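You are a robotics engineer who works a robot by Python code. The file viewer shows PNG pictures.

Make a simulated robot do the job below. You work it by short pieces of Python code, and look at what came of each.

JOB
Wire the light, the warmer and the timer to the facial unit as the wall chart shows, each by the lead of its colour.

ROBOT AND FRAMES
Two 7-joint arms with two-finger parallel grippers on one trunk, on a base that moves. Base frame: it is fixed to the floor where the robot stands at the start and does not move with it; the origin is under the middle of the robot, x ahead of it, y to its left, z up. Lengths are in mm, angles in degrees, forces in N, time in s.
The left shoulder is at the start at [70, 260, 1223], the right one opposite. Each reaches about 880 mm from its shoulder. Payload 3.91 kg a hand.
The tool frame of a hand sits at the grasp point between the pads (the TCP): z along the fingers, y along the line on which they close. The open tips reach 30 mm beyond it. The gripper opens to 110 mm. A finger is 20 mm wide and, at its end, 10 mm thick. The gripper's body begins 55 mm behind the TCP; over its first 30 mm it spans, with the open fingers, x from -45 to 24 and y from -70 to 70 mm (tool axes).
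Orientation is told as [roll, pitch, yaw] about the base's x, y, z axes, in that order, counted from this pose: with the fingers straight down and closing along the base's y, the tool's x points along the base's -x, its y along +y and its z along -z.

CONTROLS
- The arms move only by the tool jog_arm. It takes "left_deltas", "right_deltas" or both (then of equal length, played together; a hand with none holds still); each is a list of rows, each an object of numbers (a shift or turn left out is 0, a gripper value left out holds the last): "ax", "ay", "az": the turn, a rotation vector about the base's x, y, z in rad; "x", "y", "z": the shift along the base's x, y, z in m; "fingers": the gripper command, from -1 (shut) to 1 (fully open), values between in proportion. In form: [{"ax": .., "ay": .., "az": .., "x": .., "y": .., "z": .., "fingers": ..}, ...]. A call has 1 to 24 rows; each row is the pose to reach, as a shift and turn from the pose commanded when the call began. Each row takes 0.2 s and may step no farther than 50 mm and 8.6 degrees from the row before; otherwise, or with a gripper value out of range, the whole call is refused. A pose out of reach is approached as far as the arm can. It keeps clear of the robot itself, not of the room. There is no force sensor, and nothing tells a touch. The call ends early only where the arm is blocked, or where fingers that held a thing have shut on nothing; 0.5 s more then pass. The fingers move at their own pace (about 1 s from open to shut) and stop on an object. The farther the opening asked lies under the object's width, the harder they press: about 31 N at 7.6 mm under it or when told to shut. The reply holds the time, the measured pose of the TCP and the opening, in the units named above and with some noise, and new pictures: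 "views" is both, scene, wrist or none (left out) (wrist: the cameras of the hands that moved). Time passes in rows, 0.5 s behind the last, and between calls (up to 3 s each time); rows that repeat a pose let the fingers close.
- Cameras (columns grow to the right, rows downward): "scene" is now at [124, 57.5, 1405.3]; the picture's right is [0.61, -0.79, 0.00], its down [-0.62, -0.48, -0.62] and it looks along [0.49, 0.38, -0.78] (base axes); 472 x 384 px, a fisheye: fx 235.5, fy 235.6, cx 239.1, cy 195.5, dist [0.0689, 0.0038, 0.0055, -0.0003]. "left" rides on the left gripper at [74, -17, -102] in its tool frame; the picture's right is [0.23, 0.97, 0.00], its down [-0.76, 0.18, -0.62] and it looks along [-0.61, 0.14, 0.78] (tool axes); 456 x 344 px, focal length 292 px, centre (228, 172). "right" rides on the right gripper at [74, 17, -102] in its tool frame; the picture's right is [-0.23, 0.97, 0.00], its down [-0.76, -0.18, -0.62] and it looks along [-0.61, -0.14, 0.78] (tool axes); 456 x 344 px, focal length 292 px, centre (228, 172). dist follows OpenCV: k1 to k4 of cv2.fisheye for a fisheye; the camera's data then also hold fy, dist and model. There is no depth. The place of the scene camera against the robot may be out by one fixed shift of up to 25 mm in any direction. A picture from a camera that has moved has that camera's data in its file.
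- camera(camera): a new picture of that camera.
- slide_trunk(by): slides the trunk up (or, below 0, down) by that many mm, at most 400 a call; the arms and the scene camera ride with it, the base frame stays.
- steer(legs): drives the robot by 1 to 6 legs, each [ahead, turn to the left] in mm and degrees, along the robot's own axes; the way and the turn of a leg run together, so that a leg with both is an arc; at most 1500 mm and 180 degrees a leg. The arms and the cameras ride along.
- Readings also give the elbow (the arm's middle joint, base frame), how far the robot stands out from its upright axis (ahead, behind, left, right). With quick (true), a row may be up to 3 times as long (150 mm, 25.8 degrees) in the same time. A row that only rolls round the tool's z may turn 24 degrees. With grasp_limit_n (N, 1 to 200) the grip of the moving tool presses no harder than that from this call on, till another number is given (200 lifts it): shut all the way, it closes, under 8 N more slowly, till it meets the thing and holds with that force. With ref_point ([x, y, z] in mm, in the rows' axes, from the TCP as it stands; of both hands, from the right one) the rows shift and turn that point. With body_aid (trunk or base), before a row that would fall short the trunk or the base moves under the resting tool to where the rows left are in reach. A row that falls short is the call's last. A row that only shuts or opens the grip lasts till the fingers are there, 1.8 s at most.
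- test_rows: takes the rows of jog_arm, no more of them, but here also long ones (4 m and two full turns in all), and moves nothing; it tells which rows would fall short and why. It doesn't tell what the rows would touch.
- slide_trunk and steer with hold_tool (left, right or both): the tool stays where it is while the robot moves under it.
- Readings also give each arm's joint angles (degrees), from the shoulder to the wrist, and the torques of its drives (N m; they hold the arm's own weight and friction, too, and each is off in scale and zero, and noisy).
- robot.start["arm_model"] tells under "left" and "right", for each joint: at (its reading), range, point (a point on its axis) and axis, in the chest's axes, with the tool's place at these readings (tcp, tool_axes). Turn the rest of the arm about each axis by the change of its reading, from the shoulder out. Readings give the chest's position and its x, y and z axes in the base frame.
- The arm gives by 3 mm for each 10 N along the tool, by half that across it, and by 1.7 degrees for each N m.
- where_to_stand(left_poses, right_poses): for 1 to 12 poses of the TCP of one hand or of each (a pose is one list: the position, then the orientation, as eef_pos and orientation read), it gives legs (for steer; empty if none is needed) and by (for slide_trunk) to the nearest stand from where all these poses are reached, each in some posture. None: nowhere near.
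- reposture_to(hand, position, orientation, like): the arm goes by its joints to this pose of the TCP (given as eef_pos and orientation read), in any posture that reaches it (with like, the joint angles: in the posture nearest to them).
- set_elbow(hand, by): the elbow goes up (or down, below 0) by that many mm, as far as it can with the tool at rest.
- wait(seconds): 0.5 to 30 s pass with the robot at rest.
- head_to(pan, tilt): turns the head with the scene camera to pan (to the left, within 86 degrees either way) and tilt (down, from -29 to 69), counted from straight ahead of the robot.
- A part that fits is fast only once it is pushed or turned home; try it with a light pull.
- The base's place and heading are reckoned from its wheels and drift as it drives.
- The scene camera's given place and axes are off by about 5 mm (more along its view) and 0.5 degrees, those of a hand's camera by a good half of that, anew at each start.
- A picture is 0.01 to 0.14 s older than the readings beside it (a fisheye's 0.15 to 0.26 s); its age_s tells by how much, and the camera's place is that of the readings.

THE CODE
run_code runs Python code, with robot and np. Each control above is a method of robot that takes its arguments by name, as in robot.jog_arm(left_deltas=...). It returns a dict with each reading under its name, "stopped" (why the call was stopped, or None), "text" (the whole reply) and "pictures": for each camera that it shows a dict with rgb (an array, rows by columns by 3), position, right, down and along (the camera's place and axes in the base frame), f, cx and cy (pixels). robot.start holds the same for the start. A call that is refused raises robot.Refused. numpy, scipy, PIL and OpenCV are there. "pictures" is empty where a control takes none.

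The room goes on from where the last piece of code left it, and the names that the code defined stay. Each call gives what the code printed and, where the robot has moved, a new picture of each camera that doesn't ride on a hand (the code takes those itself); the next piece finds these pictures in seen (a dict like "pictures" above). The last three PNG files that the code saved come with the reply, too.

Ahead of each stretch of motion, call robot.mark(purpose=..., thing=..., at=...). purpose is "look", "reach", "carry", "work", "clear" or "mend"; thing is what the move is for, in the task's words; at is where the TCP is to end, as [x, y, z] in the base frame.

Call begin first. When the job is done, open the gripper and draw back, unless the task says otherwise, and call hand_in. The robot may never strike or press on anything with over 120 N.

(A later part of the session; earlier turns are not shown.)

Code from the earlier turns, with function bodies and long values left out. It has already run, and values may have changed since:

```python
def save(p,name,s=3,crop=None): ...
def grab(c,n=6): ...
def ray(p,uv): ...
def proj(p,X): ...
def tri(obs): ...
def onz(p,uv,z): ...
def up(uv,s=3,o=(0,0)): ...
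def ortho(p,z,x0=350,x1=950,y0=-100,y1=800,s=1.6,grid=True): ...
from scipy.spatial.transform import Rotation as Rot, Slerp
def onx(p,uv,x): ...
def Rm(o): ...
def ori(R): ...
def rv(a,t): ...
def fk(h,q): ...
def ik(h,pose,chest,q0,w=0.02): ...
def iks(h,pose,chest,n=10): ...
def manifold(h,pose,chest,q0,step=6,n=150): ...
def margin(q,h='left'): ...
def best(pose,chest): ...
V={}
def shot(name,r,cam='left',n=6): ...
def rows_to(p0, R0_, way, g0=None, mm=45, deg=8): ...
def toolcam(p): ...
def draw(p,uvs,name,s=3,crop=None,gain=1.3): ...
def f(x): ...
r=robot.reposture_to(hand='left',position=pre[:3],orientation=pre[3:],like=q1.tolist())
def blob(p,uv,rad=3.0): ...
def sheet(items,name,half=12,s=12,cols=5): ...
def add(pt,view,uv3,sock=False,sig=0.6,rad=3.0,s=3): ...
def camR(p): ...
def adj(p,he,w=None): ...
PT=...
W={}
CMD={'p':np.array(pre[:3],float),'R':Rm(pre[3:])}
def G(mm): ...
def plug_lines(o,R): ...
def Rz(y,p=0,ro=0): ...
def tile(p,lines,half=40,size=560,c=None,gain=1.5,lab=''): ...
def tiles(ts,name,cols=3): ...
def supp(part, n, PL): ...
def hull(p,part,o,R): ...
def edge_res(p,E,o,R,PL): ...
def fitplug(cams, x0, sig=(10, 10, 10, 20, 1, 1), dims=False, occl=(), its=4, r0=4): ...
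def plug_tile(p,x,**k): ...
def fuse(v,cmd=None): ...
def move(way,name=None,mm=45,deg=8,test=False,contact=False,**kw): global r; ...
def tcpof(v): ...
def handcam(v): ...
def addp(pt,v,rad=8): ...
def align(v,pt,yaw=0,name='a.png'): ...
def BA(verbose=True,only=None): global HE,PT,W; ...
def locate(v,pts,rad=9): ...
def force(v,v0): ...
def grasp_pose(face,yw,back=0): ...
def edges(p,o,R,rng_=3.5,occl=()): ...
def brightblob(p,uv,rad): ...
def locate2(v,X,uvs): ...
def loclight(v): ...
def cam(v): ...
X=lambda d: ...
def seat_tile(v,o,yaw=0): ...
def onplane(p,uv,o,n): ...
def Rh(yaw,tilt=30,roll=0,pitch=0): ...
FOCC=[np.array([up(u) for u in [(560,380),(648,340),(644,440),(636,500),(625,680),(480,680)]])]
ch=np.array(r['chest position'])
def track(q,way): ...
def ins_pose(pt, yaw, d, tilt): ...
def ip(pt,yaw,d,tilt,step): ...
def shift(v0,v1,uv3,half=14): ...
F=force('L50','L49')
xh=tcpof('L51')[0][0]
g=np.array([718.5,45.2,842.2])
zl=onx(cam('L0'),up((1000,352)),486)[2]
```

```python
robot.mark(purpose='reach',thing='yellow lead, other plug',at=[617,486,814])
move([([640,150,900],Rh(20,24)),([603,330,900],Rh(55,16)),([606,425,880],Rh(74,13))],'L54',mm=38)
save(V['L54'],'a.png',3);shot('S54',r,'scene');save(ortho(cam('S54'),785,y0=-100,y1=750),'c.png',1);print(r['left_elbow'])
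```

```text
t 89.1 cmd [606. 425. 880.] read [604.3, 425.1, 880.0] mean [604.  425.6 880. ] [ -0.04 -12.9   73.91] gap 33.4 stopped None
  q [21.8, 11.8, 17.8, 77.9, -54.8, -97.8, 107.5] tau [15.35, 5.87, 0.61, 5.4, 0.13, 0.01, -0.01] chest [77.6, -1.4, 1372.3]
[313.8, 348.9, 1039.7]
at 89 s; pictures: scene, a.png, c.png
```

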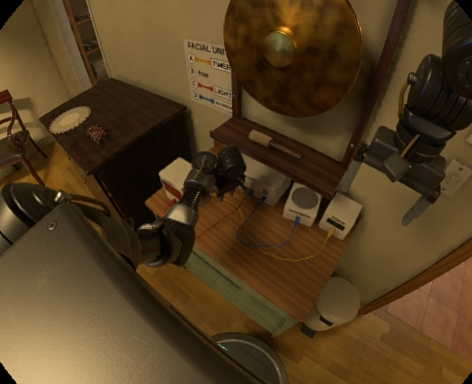

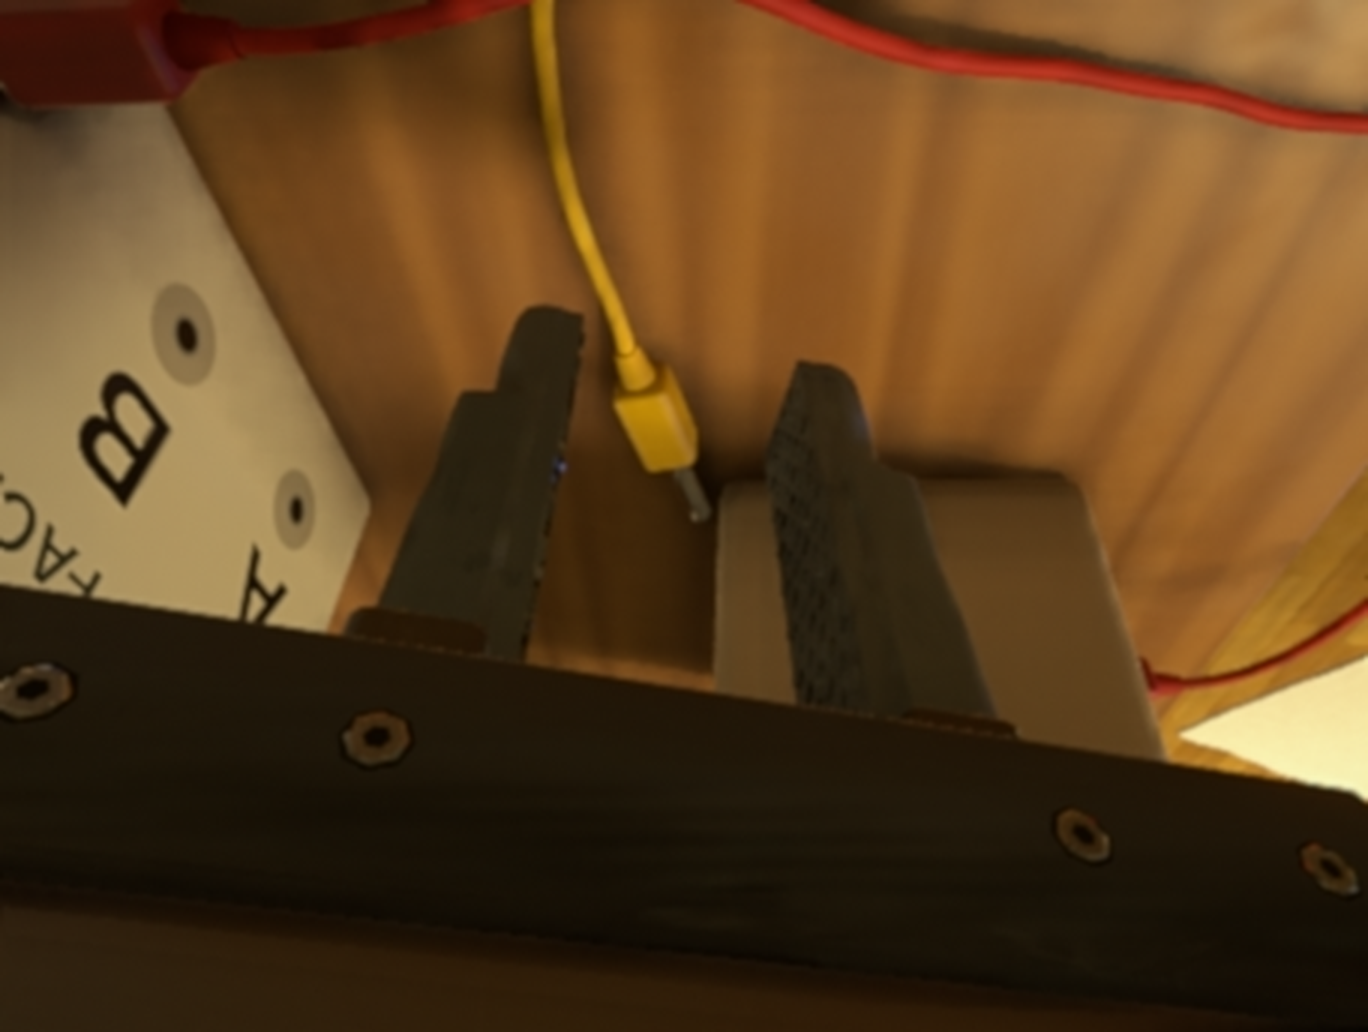

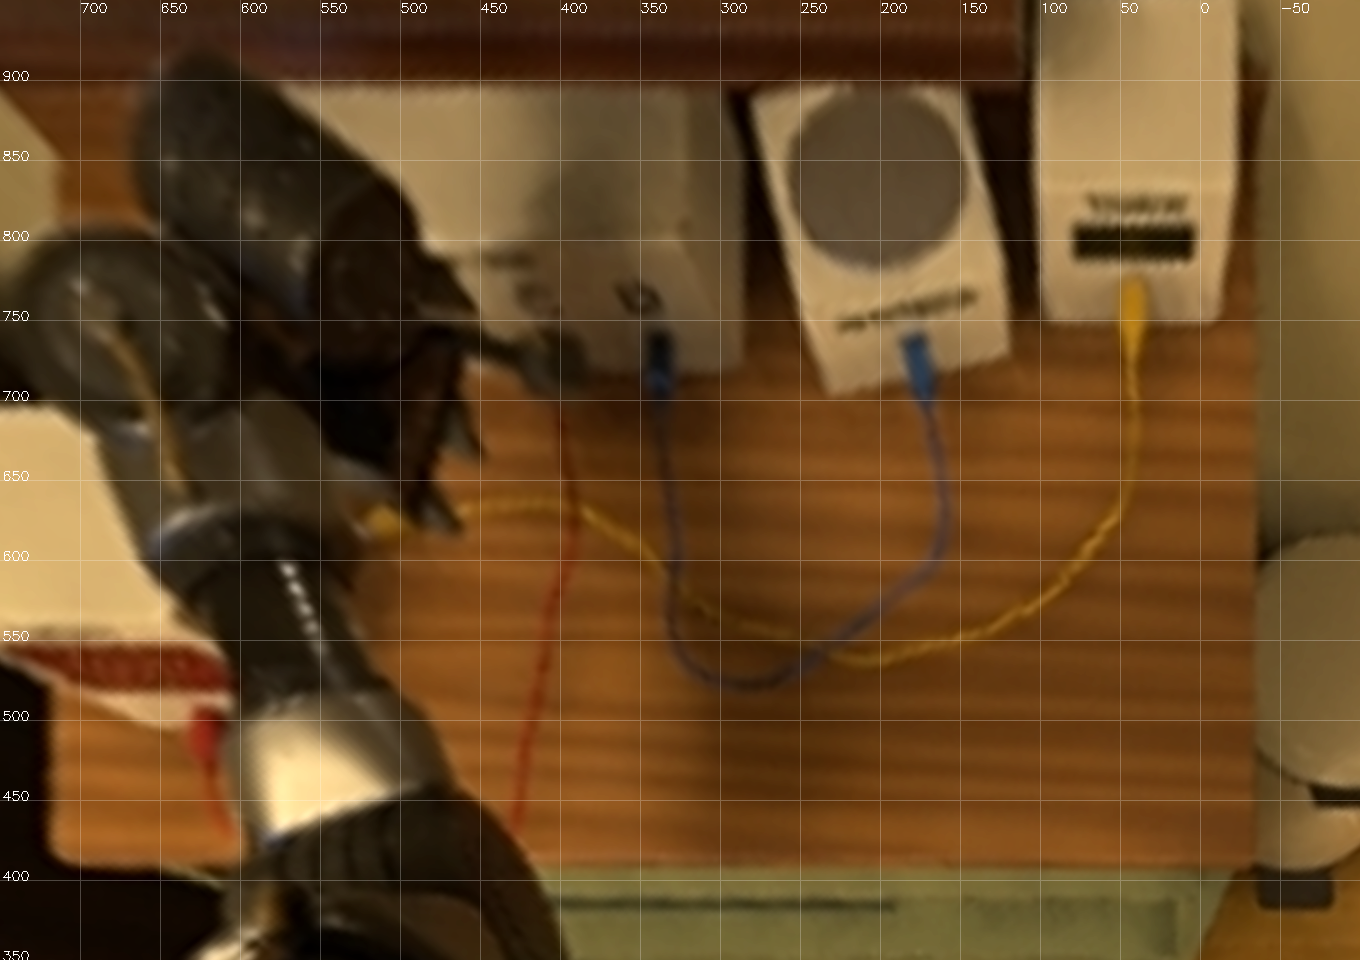

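```python
locate('L54','AB',6);c=cam('L54')
tp=onz(c,up((701,517)),787.2);rr=onz(c,up((626,352)),787.2);y0=np.degrees(np.arctan2(*(tp-rr)[1::-1]));print(tp,rr,y0)
x6=fitplug([c],[*(tp-Rz(y0)@[30,0,0]),y0,0,0],sig=(10,10,.1,5,.5,1),r0=4,its=5)
print('light foot',onz(c,up((735,482)),782),onz(c,up((1060,472)),782),'back edge',onplane(c,up((716,600)),np.array([0,540,0]),np.array([0,1.,0])))
def boxpts(x,y,z):
    g=np.array(np.meshgrid(np.linspace(*x,15),np.linspace(*y,41),np.linspace(*z,13))).reshape(3,-1).T;return g
cyl=np.array([[rr_*np.cos(a),rr_*np.sin(a),z] for z,rr_ in [(-100,42),(-115,42),(-130,42),(-150,45),(-170,50),(-190,50),(-215,50)] for a in np.linspace(0,6.28,40)])
GP={'fing':boxpts((-10,10),(-30,30),(-55,30)),'body':boxpts((-45,24),(-62,62),(-95,-55)),'cam':boxpts((55,98),(-38,4),(-125,-82)),'wrist':cyl}
OB={'light':([493,535,780],[605,661,926]),'unit':([717,290,780],[850,545,889]),'shelf':([720,100,972],[865,602,1006])}
def clear(p,R):
    out={}
    for o,(lo,hi) in OB.items():
        ds={k:np.linalg.norm(np.maximum(np.maximum(lo-(g@R.T+p),(g@R.T+p)-hi),0),axis=1).min() for k,g in GP.items()};k=min(ds,key=ds.get);out[o]=(k,round(float(ds[k]),1))
    return out
Ry=Rh(x6[3],15);gy=x6[:3]+Rz(x6[3])@[-22.5,0.3,26.8]
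way=[(gy-Ry[:,2]*40,Ry),(gy,Ry),(gy+[2,-22,22],Rh(x6[3]-8,15)),([635,455,846],Rh(50,15)),([655,462,843],Rh(8,15)),([658,485,842.3],Rh(2,15)),([658.5,507.4,842.2],Rh(0,15)),([695,507.4,842.2],Rh(0,15))]
move(way,test=True,mm=60,deg=12)
for row in rows_to(CMD['p'],CMD['R'],way,mm=20,deg=8):
    p=CMD['p']+1000*np.array([row['x'],row['y'],row['z']]);Rt=Rot.from_rotvec([row['ax'],row['ay'],row['az']]).as_matrix()@CMD['R'];print(p.round(0),ori(Rt).round(0),clear(p,Rt))
tiles([plug_tile(c,x6,half=45)],'b.png',1)
```

```text
locate [-0.71 -0.69  0.47 -0.01  0.    0.02] res [ 0.1 -0.  -0.1  0. ]
[609.9 544.7 787.2] [626.2 477.2 787.2] 103.57596593365884
plug [616.6  515.04 787.21 104.79   0.04   0.04] n [154] rms 0.63 sd [0.14 0.31 0.1  0.49 0.47 0.89] 
light foot [599.1 533.9 782. ] [502.9 529.4 782. ] back edge [604.  540.  821.5]
16 every row is in reach
[611. 440. 873.] [  0. -13.  82.] {'light': ('body', 57.0), 'unit': ('body', 59.4), 'shelf': ('body', 44.5)}
[615. 454. 866.] [  0. -14.  89.] {'light': ('body', 50.1), 'unit': ('body', 47.0), 'shelf': ('body', 42.3)}
[620. 469. 859.] [  0. -15.  97.] {'light': ('body', 37.9), 'unit': ('body', 35.5), 'shelf': ('body', 40.8)}
[625. 483. 853.] [  0. -15. 105.] {'light': ('body', 25.9), 'unit': ('body', 25.1), 'shelf': ('wrist', 35.0)}
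[624. 487. 840.] [  0. -15. 105.] {'light': ('body', 22.4), 'unit': ('body', 23.5), 'shelf': ('wrist', 35.1)}
[623. 490. 827.] [  0. -15. 105.] {'light': ('body', 19.0), 'unit': ('body', 23.5), 'shelf': ('wrist', 34.6)}
[622. 493. 814.] [  0. -15. 105.] {'light': ('body', 15.5), 'unit': ('body', 23.5), 'shelf': ('wrist', 35.5)}
[623. 482. 825.] [ -0. -15. 101.] {'light': ('body', 26.0), 'unit': ('body', 25.2), 'shelf': ('wrist', 37.9)}
[624. 471. 836.] [  0. -15.  97.] {'light': ('body', 36.4), 'unit': ('body', 26.8), 'shelf': ('wrist', 40.8)}
[626. 469. 838.] [  0. -15.  89.] {'light': ('body', 36.2), 'unit': ('body', 29.4), 'shelf': ('body', 44.4)}
[628. 466. 839.] [  0. -15.  81.] {'light': ('body', 30.8), 'unit': ('body', 27.9), 'shelf': ('body', 40.6)}
[630. 463. 841.] [  0. -15.  73.] {'light': ('body', 26.2), 'unit': ('body', 25.9), 'shelf': ('body', 37.7)}
[631. 460. 843.] [  0. -15.  66.] {'light': ('body', 22.4), 'unit': ('body', 25.2), 'shelf': ('body', 35.6)}
[633. 458. 844.] [  0. -15.  58.] {'light': ('body', 19.5), 'unit': ('body', 25.6), 'shelf': ('body', 34.3)}
[635. 455. 846.] [  0. -15.  50.] {'light': ('body', 17.8), 'unit': ('body', 26.9), 'shelf': ('body', 34.0)}
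[638. 456. 846.] [  0. -15.  43.] {'light': ('body', 18.4), 'unit': ('body', 26.0), 'shelf': ('body', 34.5)}
[642. 457. 845.] [ -0. -15.  36.] {'light': ('body', 22.4), 'unit': ('body', 25.8), 'shelf': ('body', 35.6)}
[645. 458. 844.] [  0. -15.  29.] {'light': ('body', 24.3), 'unit': ('body', 26.1), 'shelf': ('body', 37.3)}
[648. 460. 844.] [  0. -15.  22.] {'light': ('body', 24.1), 'unit': ('body', 27.0), 'shelf': ('body', 39.5)}
[652. 461. 844.] [  0. -15.  15.] {'light': ('body', 21.7), 'unit': ('body', 28.5), 'shelf': ('body', 42.3)}
[655. 462. 843.] [  0. -15.   8.] {'light': ('body', 17.2), 'unit': ('body', 30.8), 'shelf': ('body', 45.5)}
[656. 474. 843.] [  0. -15.   5.] {'light': ('body', 3.8), 'unit': ('body', 31.8), 'shelf': ('body', 47.1)}
[658. 485. 842.] [ -0. -15.   2.] {'light': ('body', 3.6), 'unit': ('body', 33.0), 'shelf': ('body', 48.7)}
[658. 496. 842.] [ -0. -15.   1.] {'light': ('body', 4.8), 'unit': ('body', 33.7), 'shelf': ('body', 49.4)}
[658. 507. 842.] [  0. -15.   0.] {'light': ('wrist', 4.7), 'unit': ('body', 34.3), 'shelf': ('body', 50.1)}
[677. 507. 842.] [ -0. -15.   0.] {'light': ('wrist', 13.2), 'unit': ('body', 21.1), 'shelf': ('wrist', 33.5)}
[695. 507. 842.] [ -0. -15.   0.] {'light': ('cam', 23.6), 'unit': ('fing', 4.6), 'shelf': ('wrist', 16.3)}
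at 89 s; pictures: scene, b.png
```

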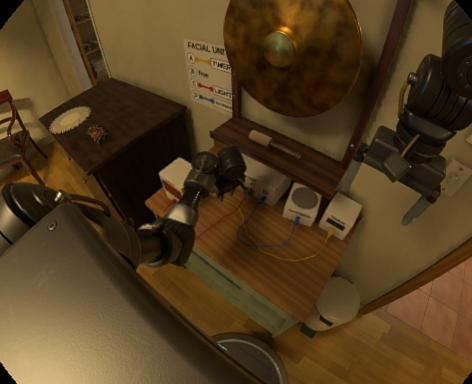

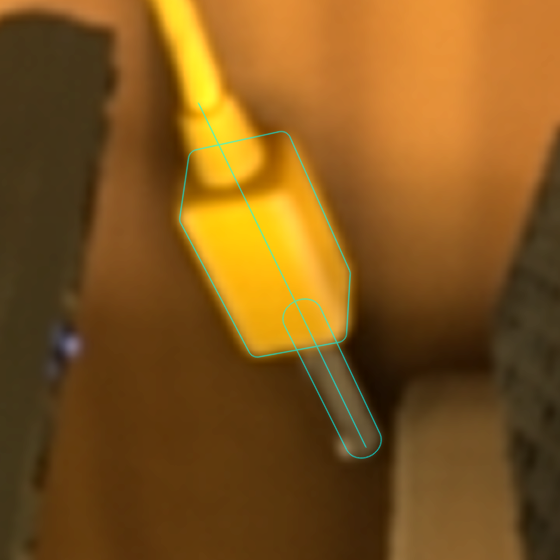

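```python
RT=Rm([0,-13,0]);Ry=Rh(104,13);gy=x6[:3]+Rz(104)@[-21.3,0.3,26.8];print(gy,clear(gy,Ry),clear(np.array([660,507.4,842.2]),Rh(0,13)),clear(np.array([696,507.4,842.2]),Rh(0,13)))
move([(gy-Ry[:,2]*36,Ry,G(30),24)],'L55');locate('L55','A',7)
x7=fitplug([cam('L55')],x6,sig=(10,10,.1,5,.5,1),r0=4,its=5)
err=tcpof('L55')[0]-CMD['p'];print('tracking',err,r['left_elbow'])
Ry=Rh((x7[3]+104)/2,13);gy=x7[:3]+Rz(x7[3])@[-21.3,0.3,26.8]-err*[.7,.7,0]
move([(gy+[0,0,1],Ry,G(27),12)],'L56')
h=fitplug([handcam('L56')],[21.3,-.3,-27.8,0,0,0],sig=(5,5,.5,3,1,1),r0=5,its=5)
tiles([plug_tile(handcam('L56'),h,half=55)],'b.png',1);save(V['L56'],'a.png',3)
```

```text
[621.47 494.3  814.01] {'light': ('body', 12.0), 'unit': ('body', 25.2), 'shelf': ('wrist', 38.3)} {'light': ('wrist', 6.5), 'unit': ('body', 30.6), 'shelf': ('wrist', 45.8)} {'light': ('cam', 23.6), 'unit': ('fing', 4.5), 'shelf': ('wrist', 12.3)}
t 90.5 cmd [623.4 486.4 849.1] read [621.9, 486.9, 850.1] mean [622.3 487.6 850.1] [  0.13 -13.1  104.08] gap 29.3 stopped None
  q [28.4, 20.3, 8.1, 58.0, -37.1, -89.1, 124.1] tau [17.13, 7.7, 1.65, 5.5, 0.19, -0.06, -0.17] chest [77.4, -1.1, 1372.6]
locate [-0.17  0.09 -0.    0.    0.    0.  ] res [0. 0.]
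plug [617.24 514.83 787.22 105.03  -0.03  -2.04] n [236] rms 0.43 sd [0.09 0.19 0.1  0.22 0.45 0.61] 
tracking [-0.94  0.88  0.71] [340.3, 394.1, 1074.1]
t 92.2 cmd [623.1 493.6 815. ] read [622.0, 492.2, 813.0] mean [621.8 492.4 813.4] [  0.24 -13.06 104.57] gap 26.8 stopped None
  q [29.9, 21.9, 1.6, 49.0, -31.4, -80.5, 122.8] tau [17.24, 7.93, 2.1, 5.65, 0.22, -0.2, -0.03] chest [77.8, -0.8, 1372.6]
plug [ 22.    -1.13 -26.19  -0.88   0.26  -1.79] n [256] rms 0.75 sd [0.47 0.1  0.39 0.28 0.6  0.61]
at 92 s; pictures: scene, b.png, a.png
```

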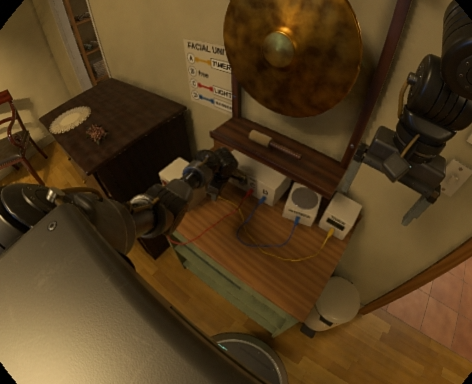

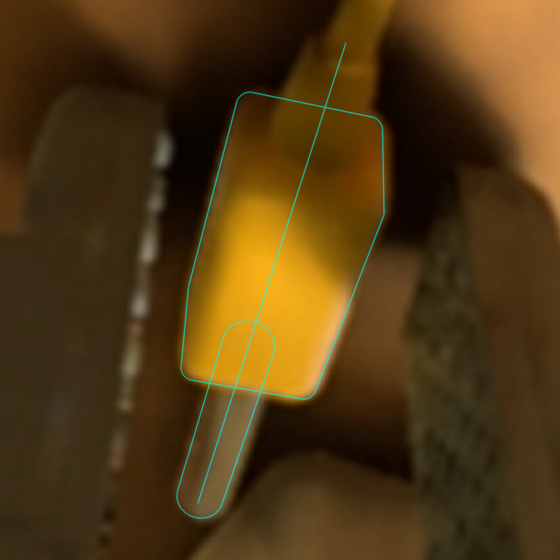

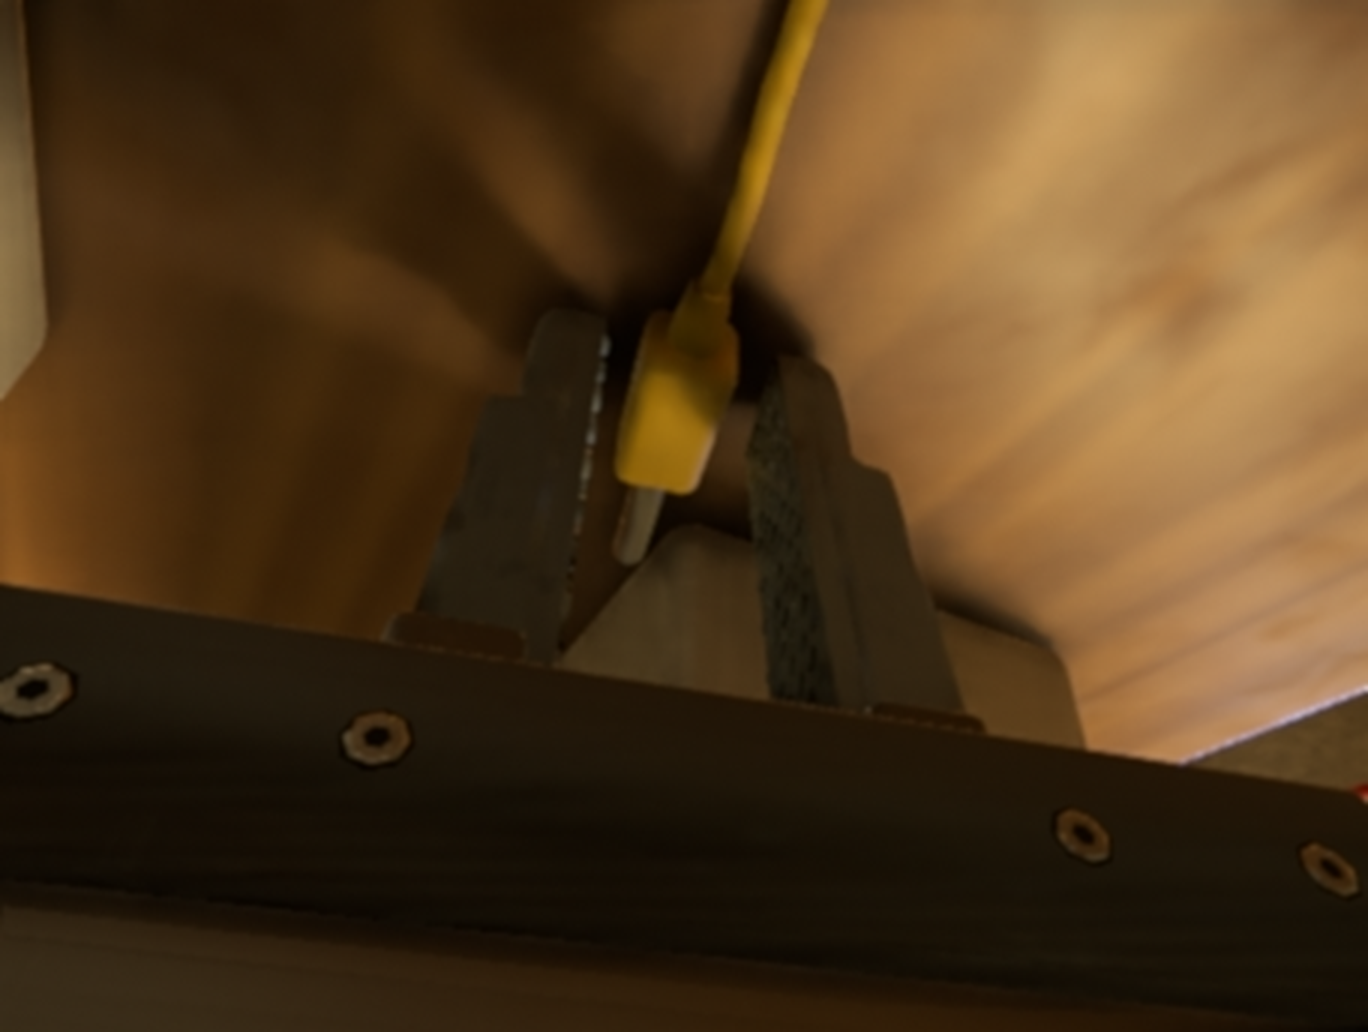

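```python
g=CMD['p']+Rz(104)@[0.3,-0.6,0]
move([(g,CMD['R'],G(21)),(g,CMD['R'],-1)],'L57')
assert 13<r['left_finger_gap']<15
HAND=fitplug([handcam('L57')],[21.8,-.4,-26.3,0,0,0],sig=(1,.5,.4,.5,1,.5),occl=FOCC,r0=3)
robot.mark(purpose='carry',thing='yellow lead to socket A of the facial unit',at=[695,507,842])
way=[(g+[5,-22,20],Rh(97,13),None,18),([636,453,845],Rh(50,13)),([655,460,843],Rh(6,13))]
move(way+[([660,485,842],Rh(0,13)),([660,507.4,842],Rh(0,13)),([703,507.4,842],Rh(0,13))],test=True,deg=10)
move(way,'L58');locate('L58','AB',7)
h=fitplug([handcam('L58')],HAND,sig=(1,.5,.4,.5,1,.5),occl=FOCC,r0=3)
save(V['L58'],'a.png',3);shot('S58',r,'scene');save(V['S58'],'c.png',7,(140,120,360,280));print(r['left_elbow'])
tiles([plug_tile(handcam('L57'),HAND,half=55),plug_tile(handcam('L58'),HAND,half=55)],'b.png',2)
```

```text
t 93.2 cmd [623.6 494.  815. ] read [622.1, 493.7, 815.1] mean [623.  493.3 815.1] [  0.23 -13.05 104.56] gap 13.9 stopped None
  q [30.1, 21.9, 1.5, 48.7, -31.2, -80.5, 122.7] tau [17.88, 8.01, 1.95, 5.02, 0.28, -0.11, -0.07] chest [77.5, -0.9, 1372.6]
plug [ 20.9   -0.11 -26.15  -0.18  -0.28  -0.32] n [145] rms 0.7 sd [0.4  0.13 0.34 0.3  0.81 0.45] 
15 every row is in reach
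t 96.5 cmd [655. 460. 843.] read [654.4, 460.2, 843.4] mean [654.4 460.7 843.4] [ -0.31 -12.9    6.04] gap 13.9 stopped None
  q [32.5, 32.1, -14.0, 53.8, -60.7, -50.8, 63.8] tau [17.7, 9.82, 4.26, 4.68, 0.44, 0.07, -0.03] chest [78.0, -0.8, 1373.1]
locate [  4.66  -0.77 -20.97   0.     0.05  -0.03] res [-0.3  0.1  0.3 -0.1]
plug [ 20.58  -0.21 -26.35  -0.04  -0.13  -0.6 ] n [140] rms 0.69 sd [0.42 0.15 0.34 0.33 0.87 0.45] 
[346.5, 456.1, 1115.9]
at 96 s; pictures: scene, a.png, c.png, b.png
```

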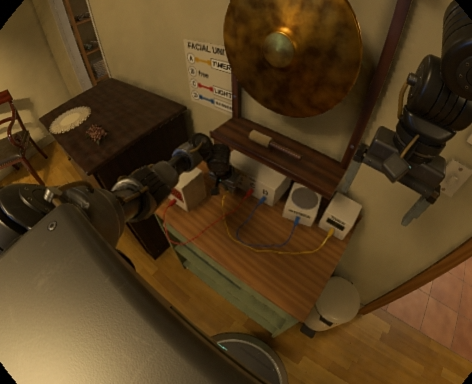

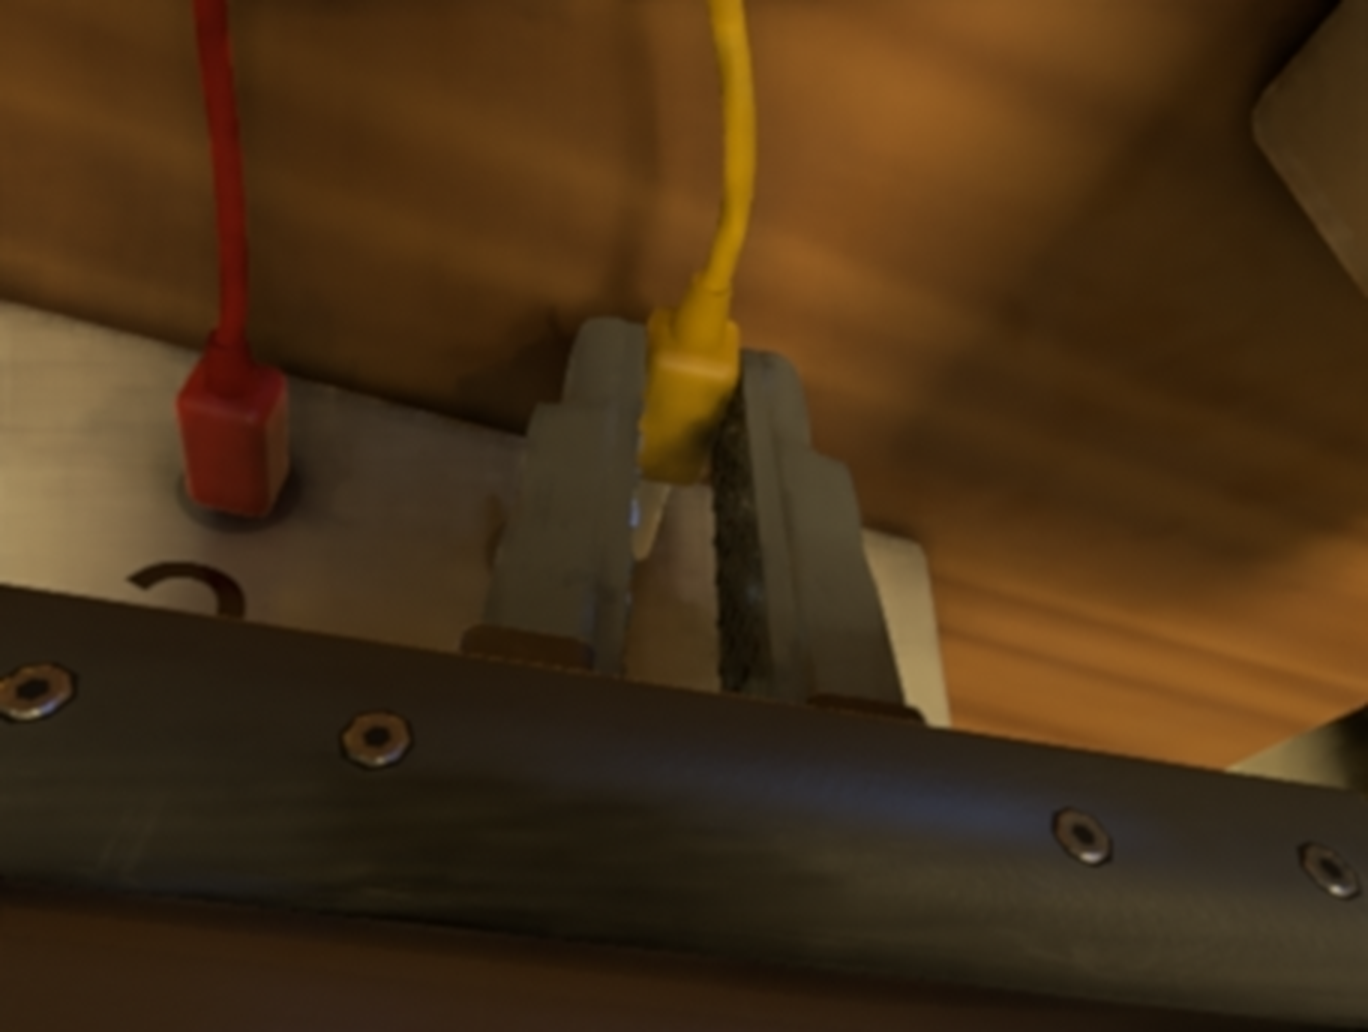

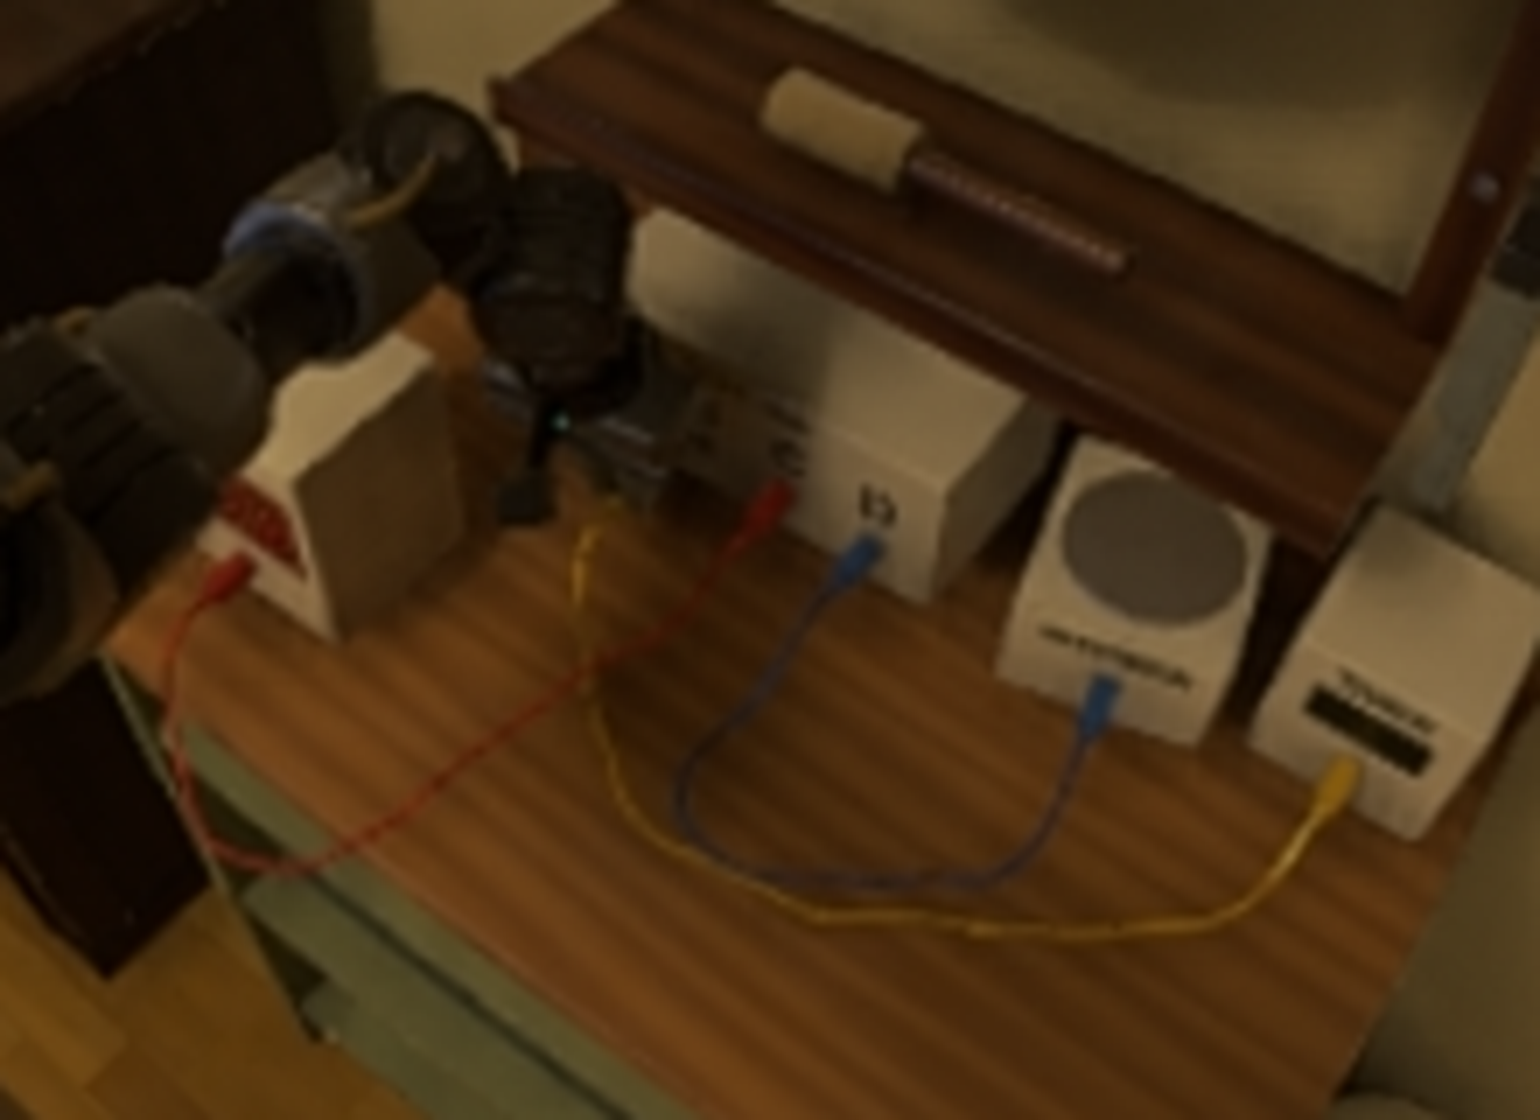

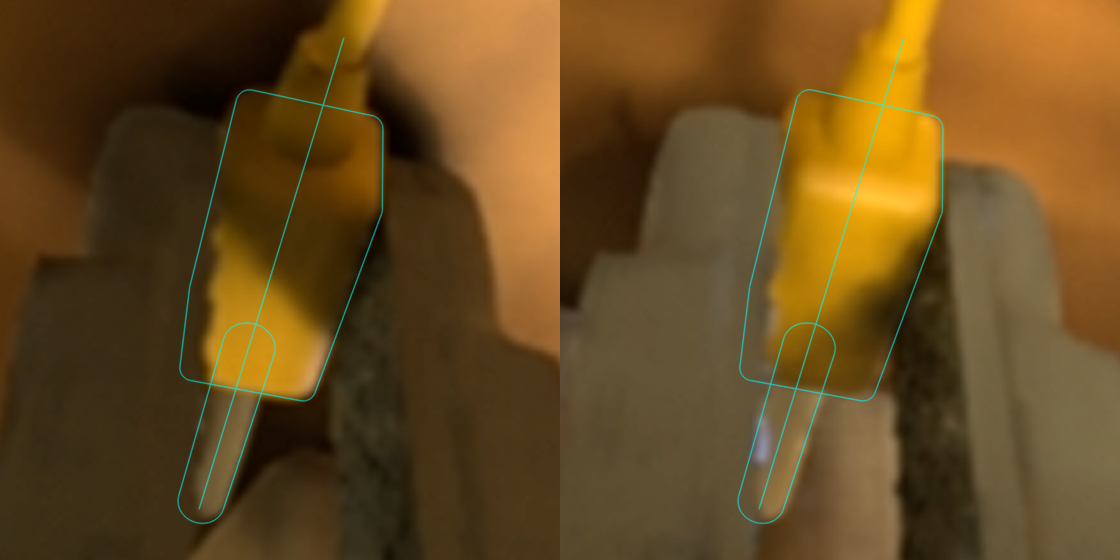

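```python
W.pop('L58');HAND=np.array([21.4,-0.3,-27.0,0,0,0]);off=np.array([0,-0.3,0])
move([([659.5,470,842.5],Rh(0,13),None,12),ip('A',0,-6,13,10)],'L59')
align('L59','A');save(V['L59'],'b.png',3);print(force('L59','L58'))
```

```text
t 97.9 cmd [659.8 507.1 842.3] read [658.0, 507.2, 842.5] mean [658.5 506.9 841.8] [ -0.28 -12.95   0.04] gap 13.9 stopped None
  q [37.1, 34.9, -16.3, 42.6, -58.2, -43.3, 50.2] tau [17.72, 11.0, 3.87, 3.89, 0.32, 0.05, -0.07] chest [77.5, -0.7, 1373.1]
tcp [658.9 507.  841.9] tip-socket [-6.97 -0.56 -0.38] face-socket [-36.97  -0.55  -0.35]
[-0.5  0.1 -0.6]
at 98 s; pictures: scene, a.png, b.png
```

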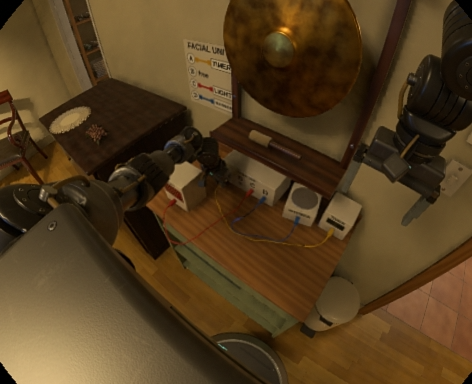

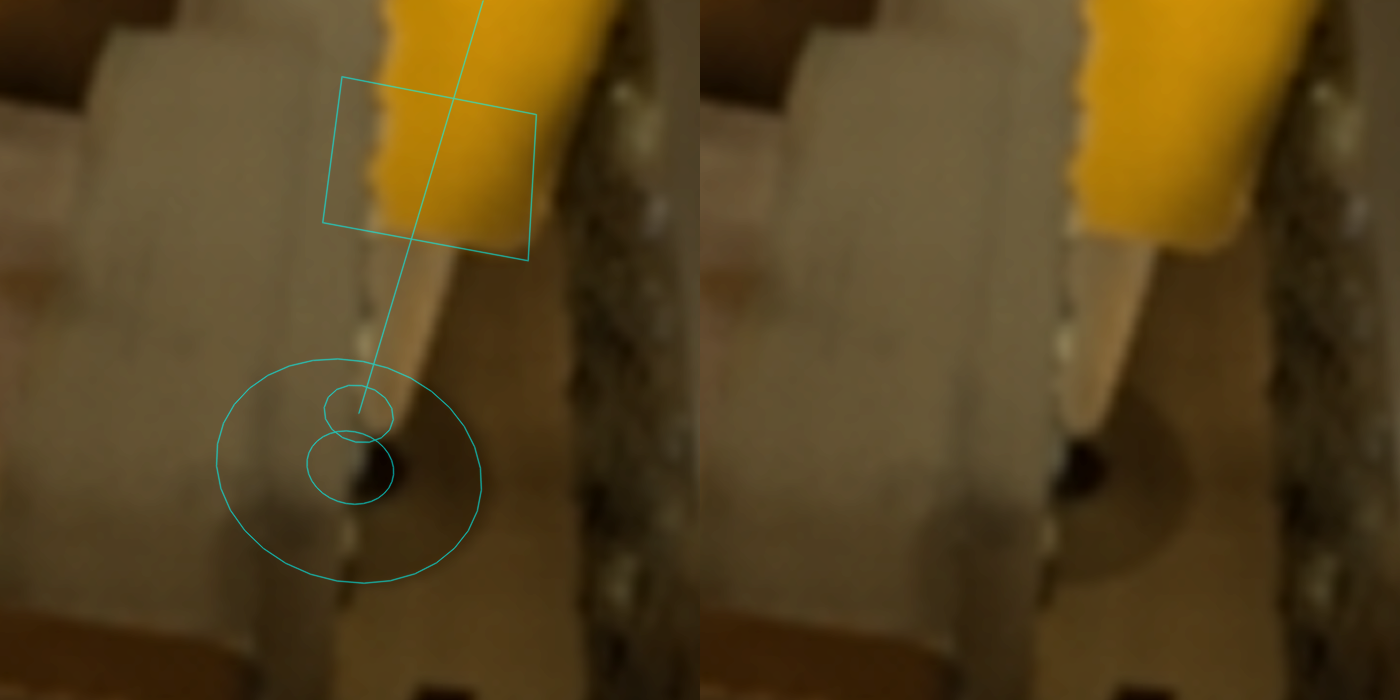

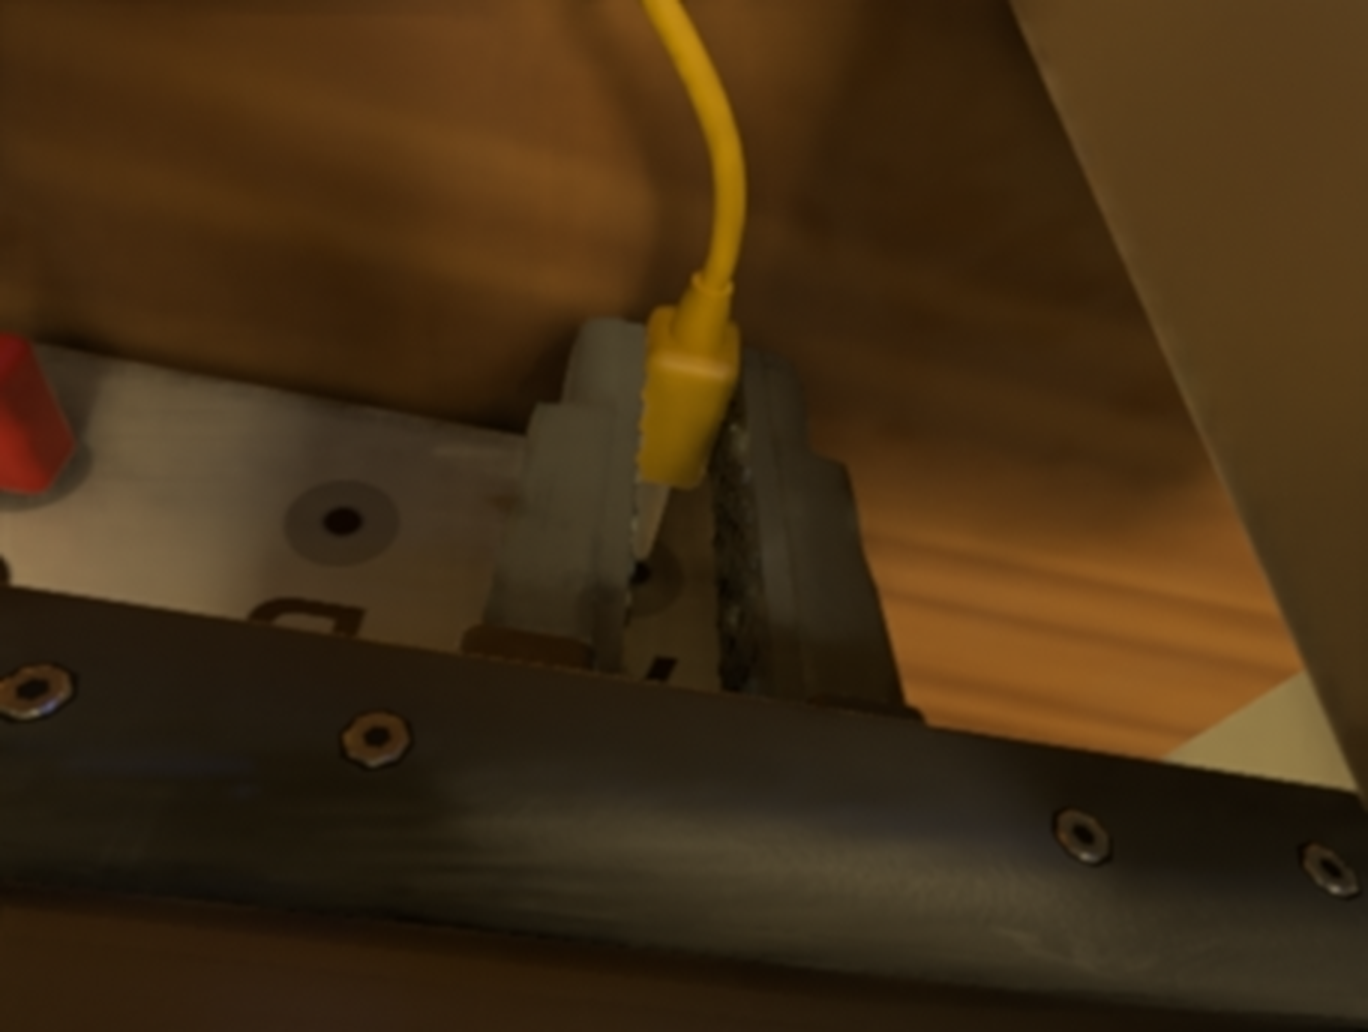

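```python
locate('L59','B',9);align('L59','A')
t,R=tcpof('L59');e=t+R@RT.T@(HAND[:3]+[30,0,0])-PT['A'];off=off-np.array([0,e[1]+0.3,e[2]*0.7]);print(off)
assert np.abs(off).max()<2.5
print((fk('left',r['left_joint angles'])[2][4:]+ch).round(0))
robot.mark(purpose='work',thing='yellow plug into socket A',at=[696,507,842])
move([ip('A',0,-3,13,4),ip('A',0,8,13,4)],'L60',contact=True)
locate('L60','B',9);align('L60','A',name='a.png');F=force('L60','L59');print(F)
if F[0]<5 and tcpof('L60')[0][0]>670.5:
    move([ip('A',0,38,13,5)],'L61',contact=True)
    locate('L61','B',10);align('L61','A',name='b.png');print(force('L61','L60'))
    xh=tcpof('L61')[0][0]
    if abs(xh-695.7)<2:
        move([([xh-4.0,CMD['p'][1],CMD['p'][2]],Rh(0,13),None,6)],'L62',contact=True)
        locate('L62','B',10);align('L62','A',name='c.png');print(force('L62','L60'))
```

```text
locate [-0.05 -0.77  0.24 -0.   -0.   -0.  ] res [-0.  0.]
tcp [658.8 506.2 842.2] tip-socket [-7.01 -1.34 -0.14] face-socket [-37.01  -1.32  -0.11]
[0.   0.74 0.1 ]
[[ 570.  547. 1073.]
 [ 616.  506. 1026.]
 [ 628.  505.  973.]]
t 99.5 cmd [673.8 508.1 842.4] read [674.3, 508.1, 842.6] mean [673.8 508.  843.3] [  0.07 -13.24  -0.08] gap 13.9 stopped None
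  q [40.3, 33.6, -17.7, 37.2, -55.3, -42.4, 46.5] tau [17.83, 8.28, 3.18, 4.36, 0.55, 0.34, -0.06] chest [78.0, -1.0, 1373.2]
locate [-0.1  -0.67  0.15 -0.   -0.   -0.  ] res [-0. -0.]
tcp [673.7 507.3 843.4] tip-socket [ 8.   -0.08  1.36] face-socket [-22.    -0.04   1.24]
[ 3.1 -0.7 -3.7]
t 101.2 cmd [703.8 508.1 842.4] read [695.1, 508.2, 843.6] mean [694.8 508.4 843.7] [  0.1  -12.26  -0.22] gap 13.9 stopped None
  q [49.4, 29.5, -19.2, 19.0, -48.3, -40.2, 34.2] tau [27.8, 6.54, 3.71, 7.83, 3.48, 2.47, 0.01] chest [71.3, -2.2, 1375.4]
t: 101.2
left_eef_pos: [695.1, 508.2, 843.6]
left_orientation: [0.1, -12.2, -0.2]
left_finger_gap: 13.9
left_joint angles: [49.4, 29.5, -19.2, 19.0, -48.3, -40.2, 34.2]
left_joint torques: [27.8, 6.54, 3.71, 7.83, 3.48, 2.47, 0.01]
left_elbow: [419.9, 435.6, 1177.8]
right_eef_pos: [529.8, 8.7, 1267.2]
right_orientation: [0.1, -0.2, 0.1]
right_finger_gap: 110.0
right_joint angles: [119.2, -0.3, -98.9, 97.1, -77.2, 27.9, -171.8]
right_joint torques: [21.16, 2.97, 5.15, -3.65, 0.18, -0.03, 0.12]
right_elbow: [478.7, -229.2, 1557.8]
left joints allow a turn about the tool's z of: [210.0, -270.0]
trunk travel left (down, up): [-883.0, 57.0]
robot x, y, heading: [72.7, -0.0, -0.1]
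stands out: [651.0, 284.0, 598.0, 323.0]
chest position: [71.3, -2.2, 1375.4]
chest axes: [[1.0, 0.0006, 0.0029], [-0.0006, 1.0, 0.0006], [-0.0029, -0.0006, 1.0]]
head pan, tilt: [37.8, 51.5]
locate [-0.39 -0.95 -0.03 -0.    0.   -0.  ] res [-0. -0.]
tcp [694.4 507.5 843.7] tip-socket [28.23 -0.06  0.73] face-socket [-1.77  0.05  1.12]
[16.1  4.  -3.3]
t 102.2 cmd [690.4 508.1 842.4] read [693.8, 506.5, 843.2] mean [694.1 507.2 843.2] [  0.05 -13.27  -0.01] gap 13.9 stopped None
  q [45.7, 31.3, -19.4, 27.1, -50.9, -40.5, 40.0] tau [16.03, 9.66, 2.09, 2.23, -0.52, -0.52, -0.11] chest [76.0, 0.6, 1373.8]
locate [-0.31  0.16 -0.41  0.    0.    0.  ] res [ 0. -0.]
tcp [693.8 507.3 842.8] tip-socket [28.15 -0.05  0.76] face-socket [-1.85 -0.06  0.62]
[-6.6 -0.6  1.4]
at 102 s; pictures: scene, a.png, b.png, c.png
```

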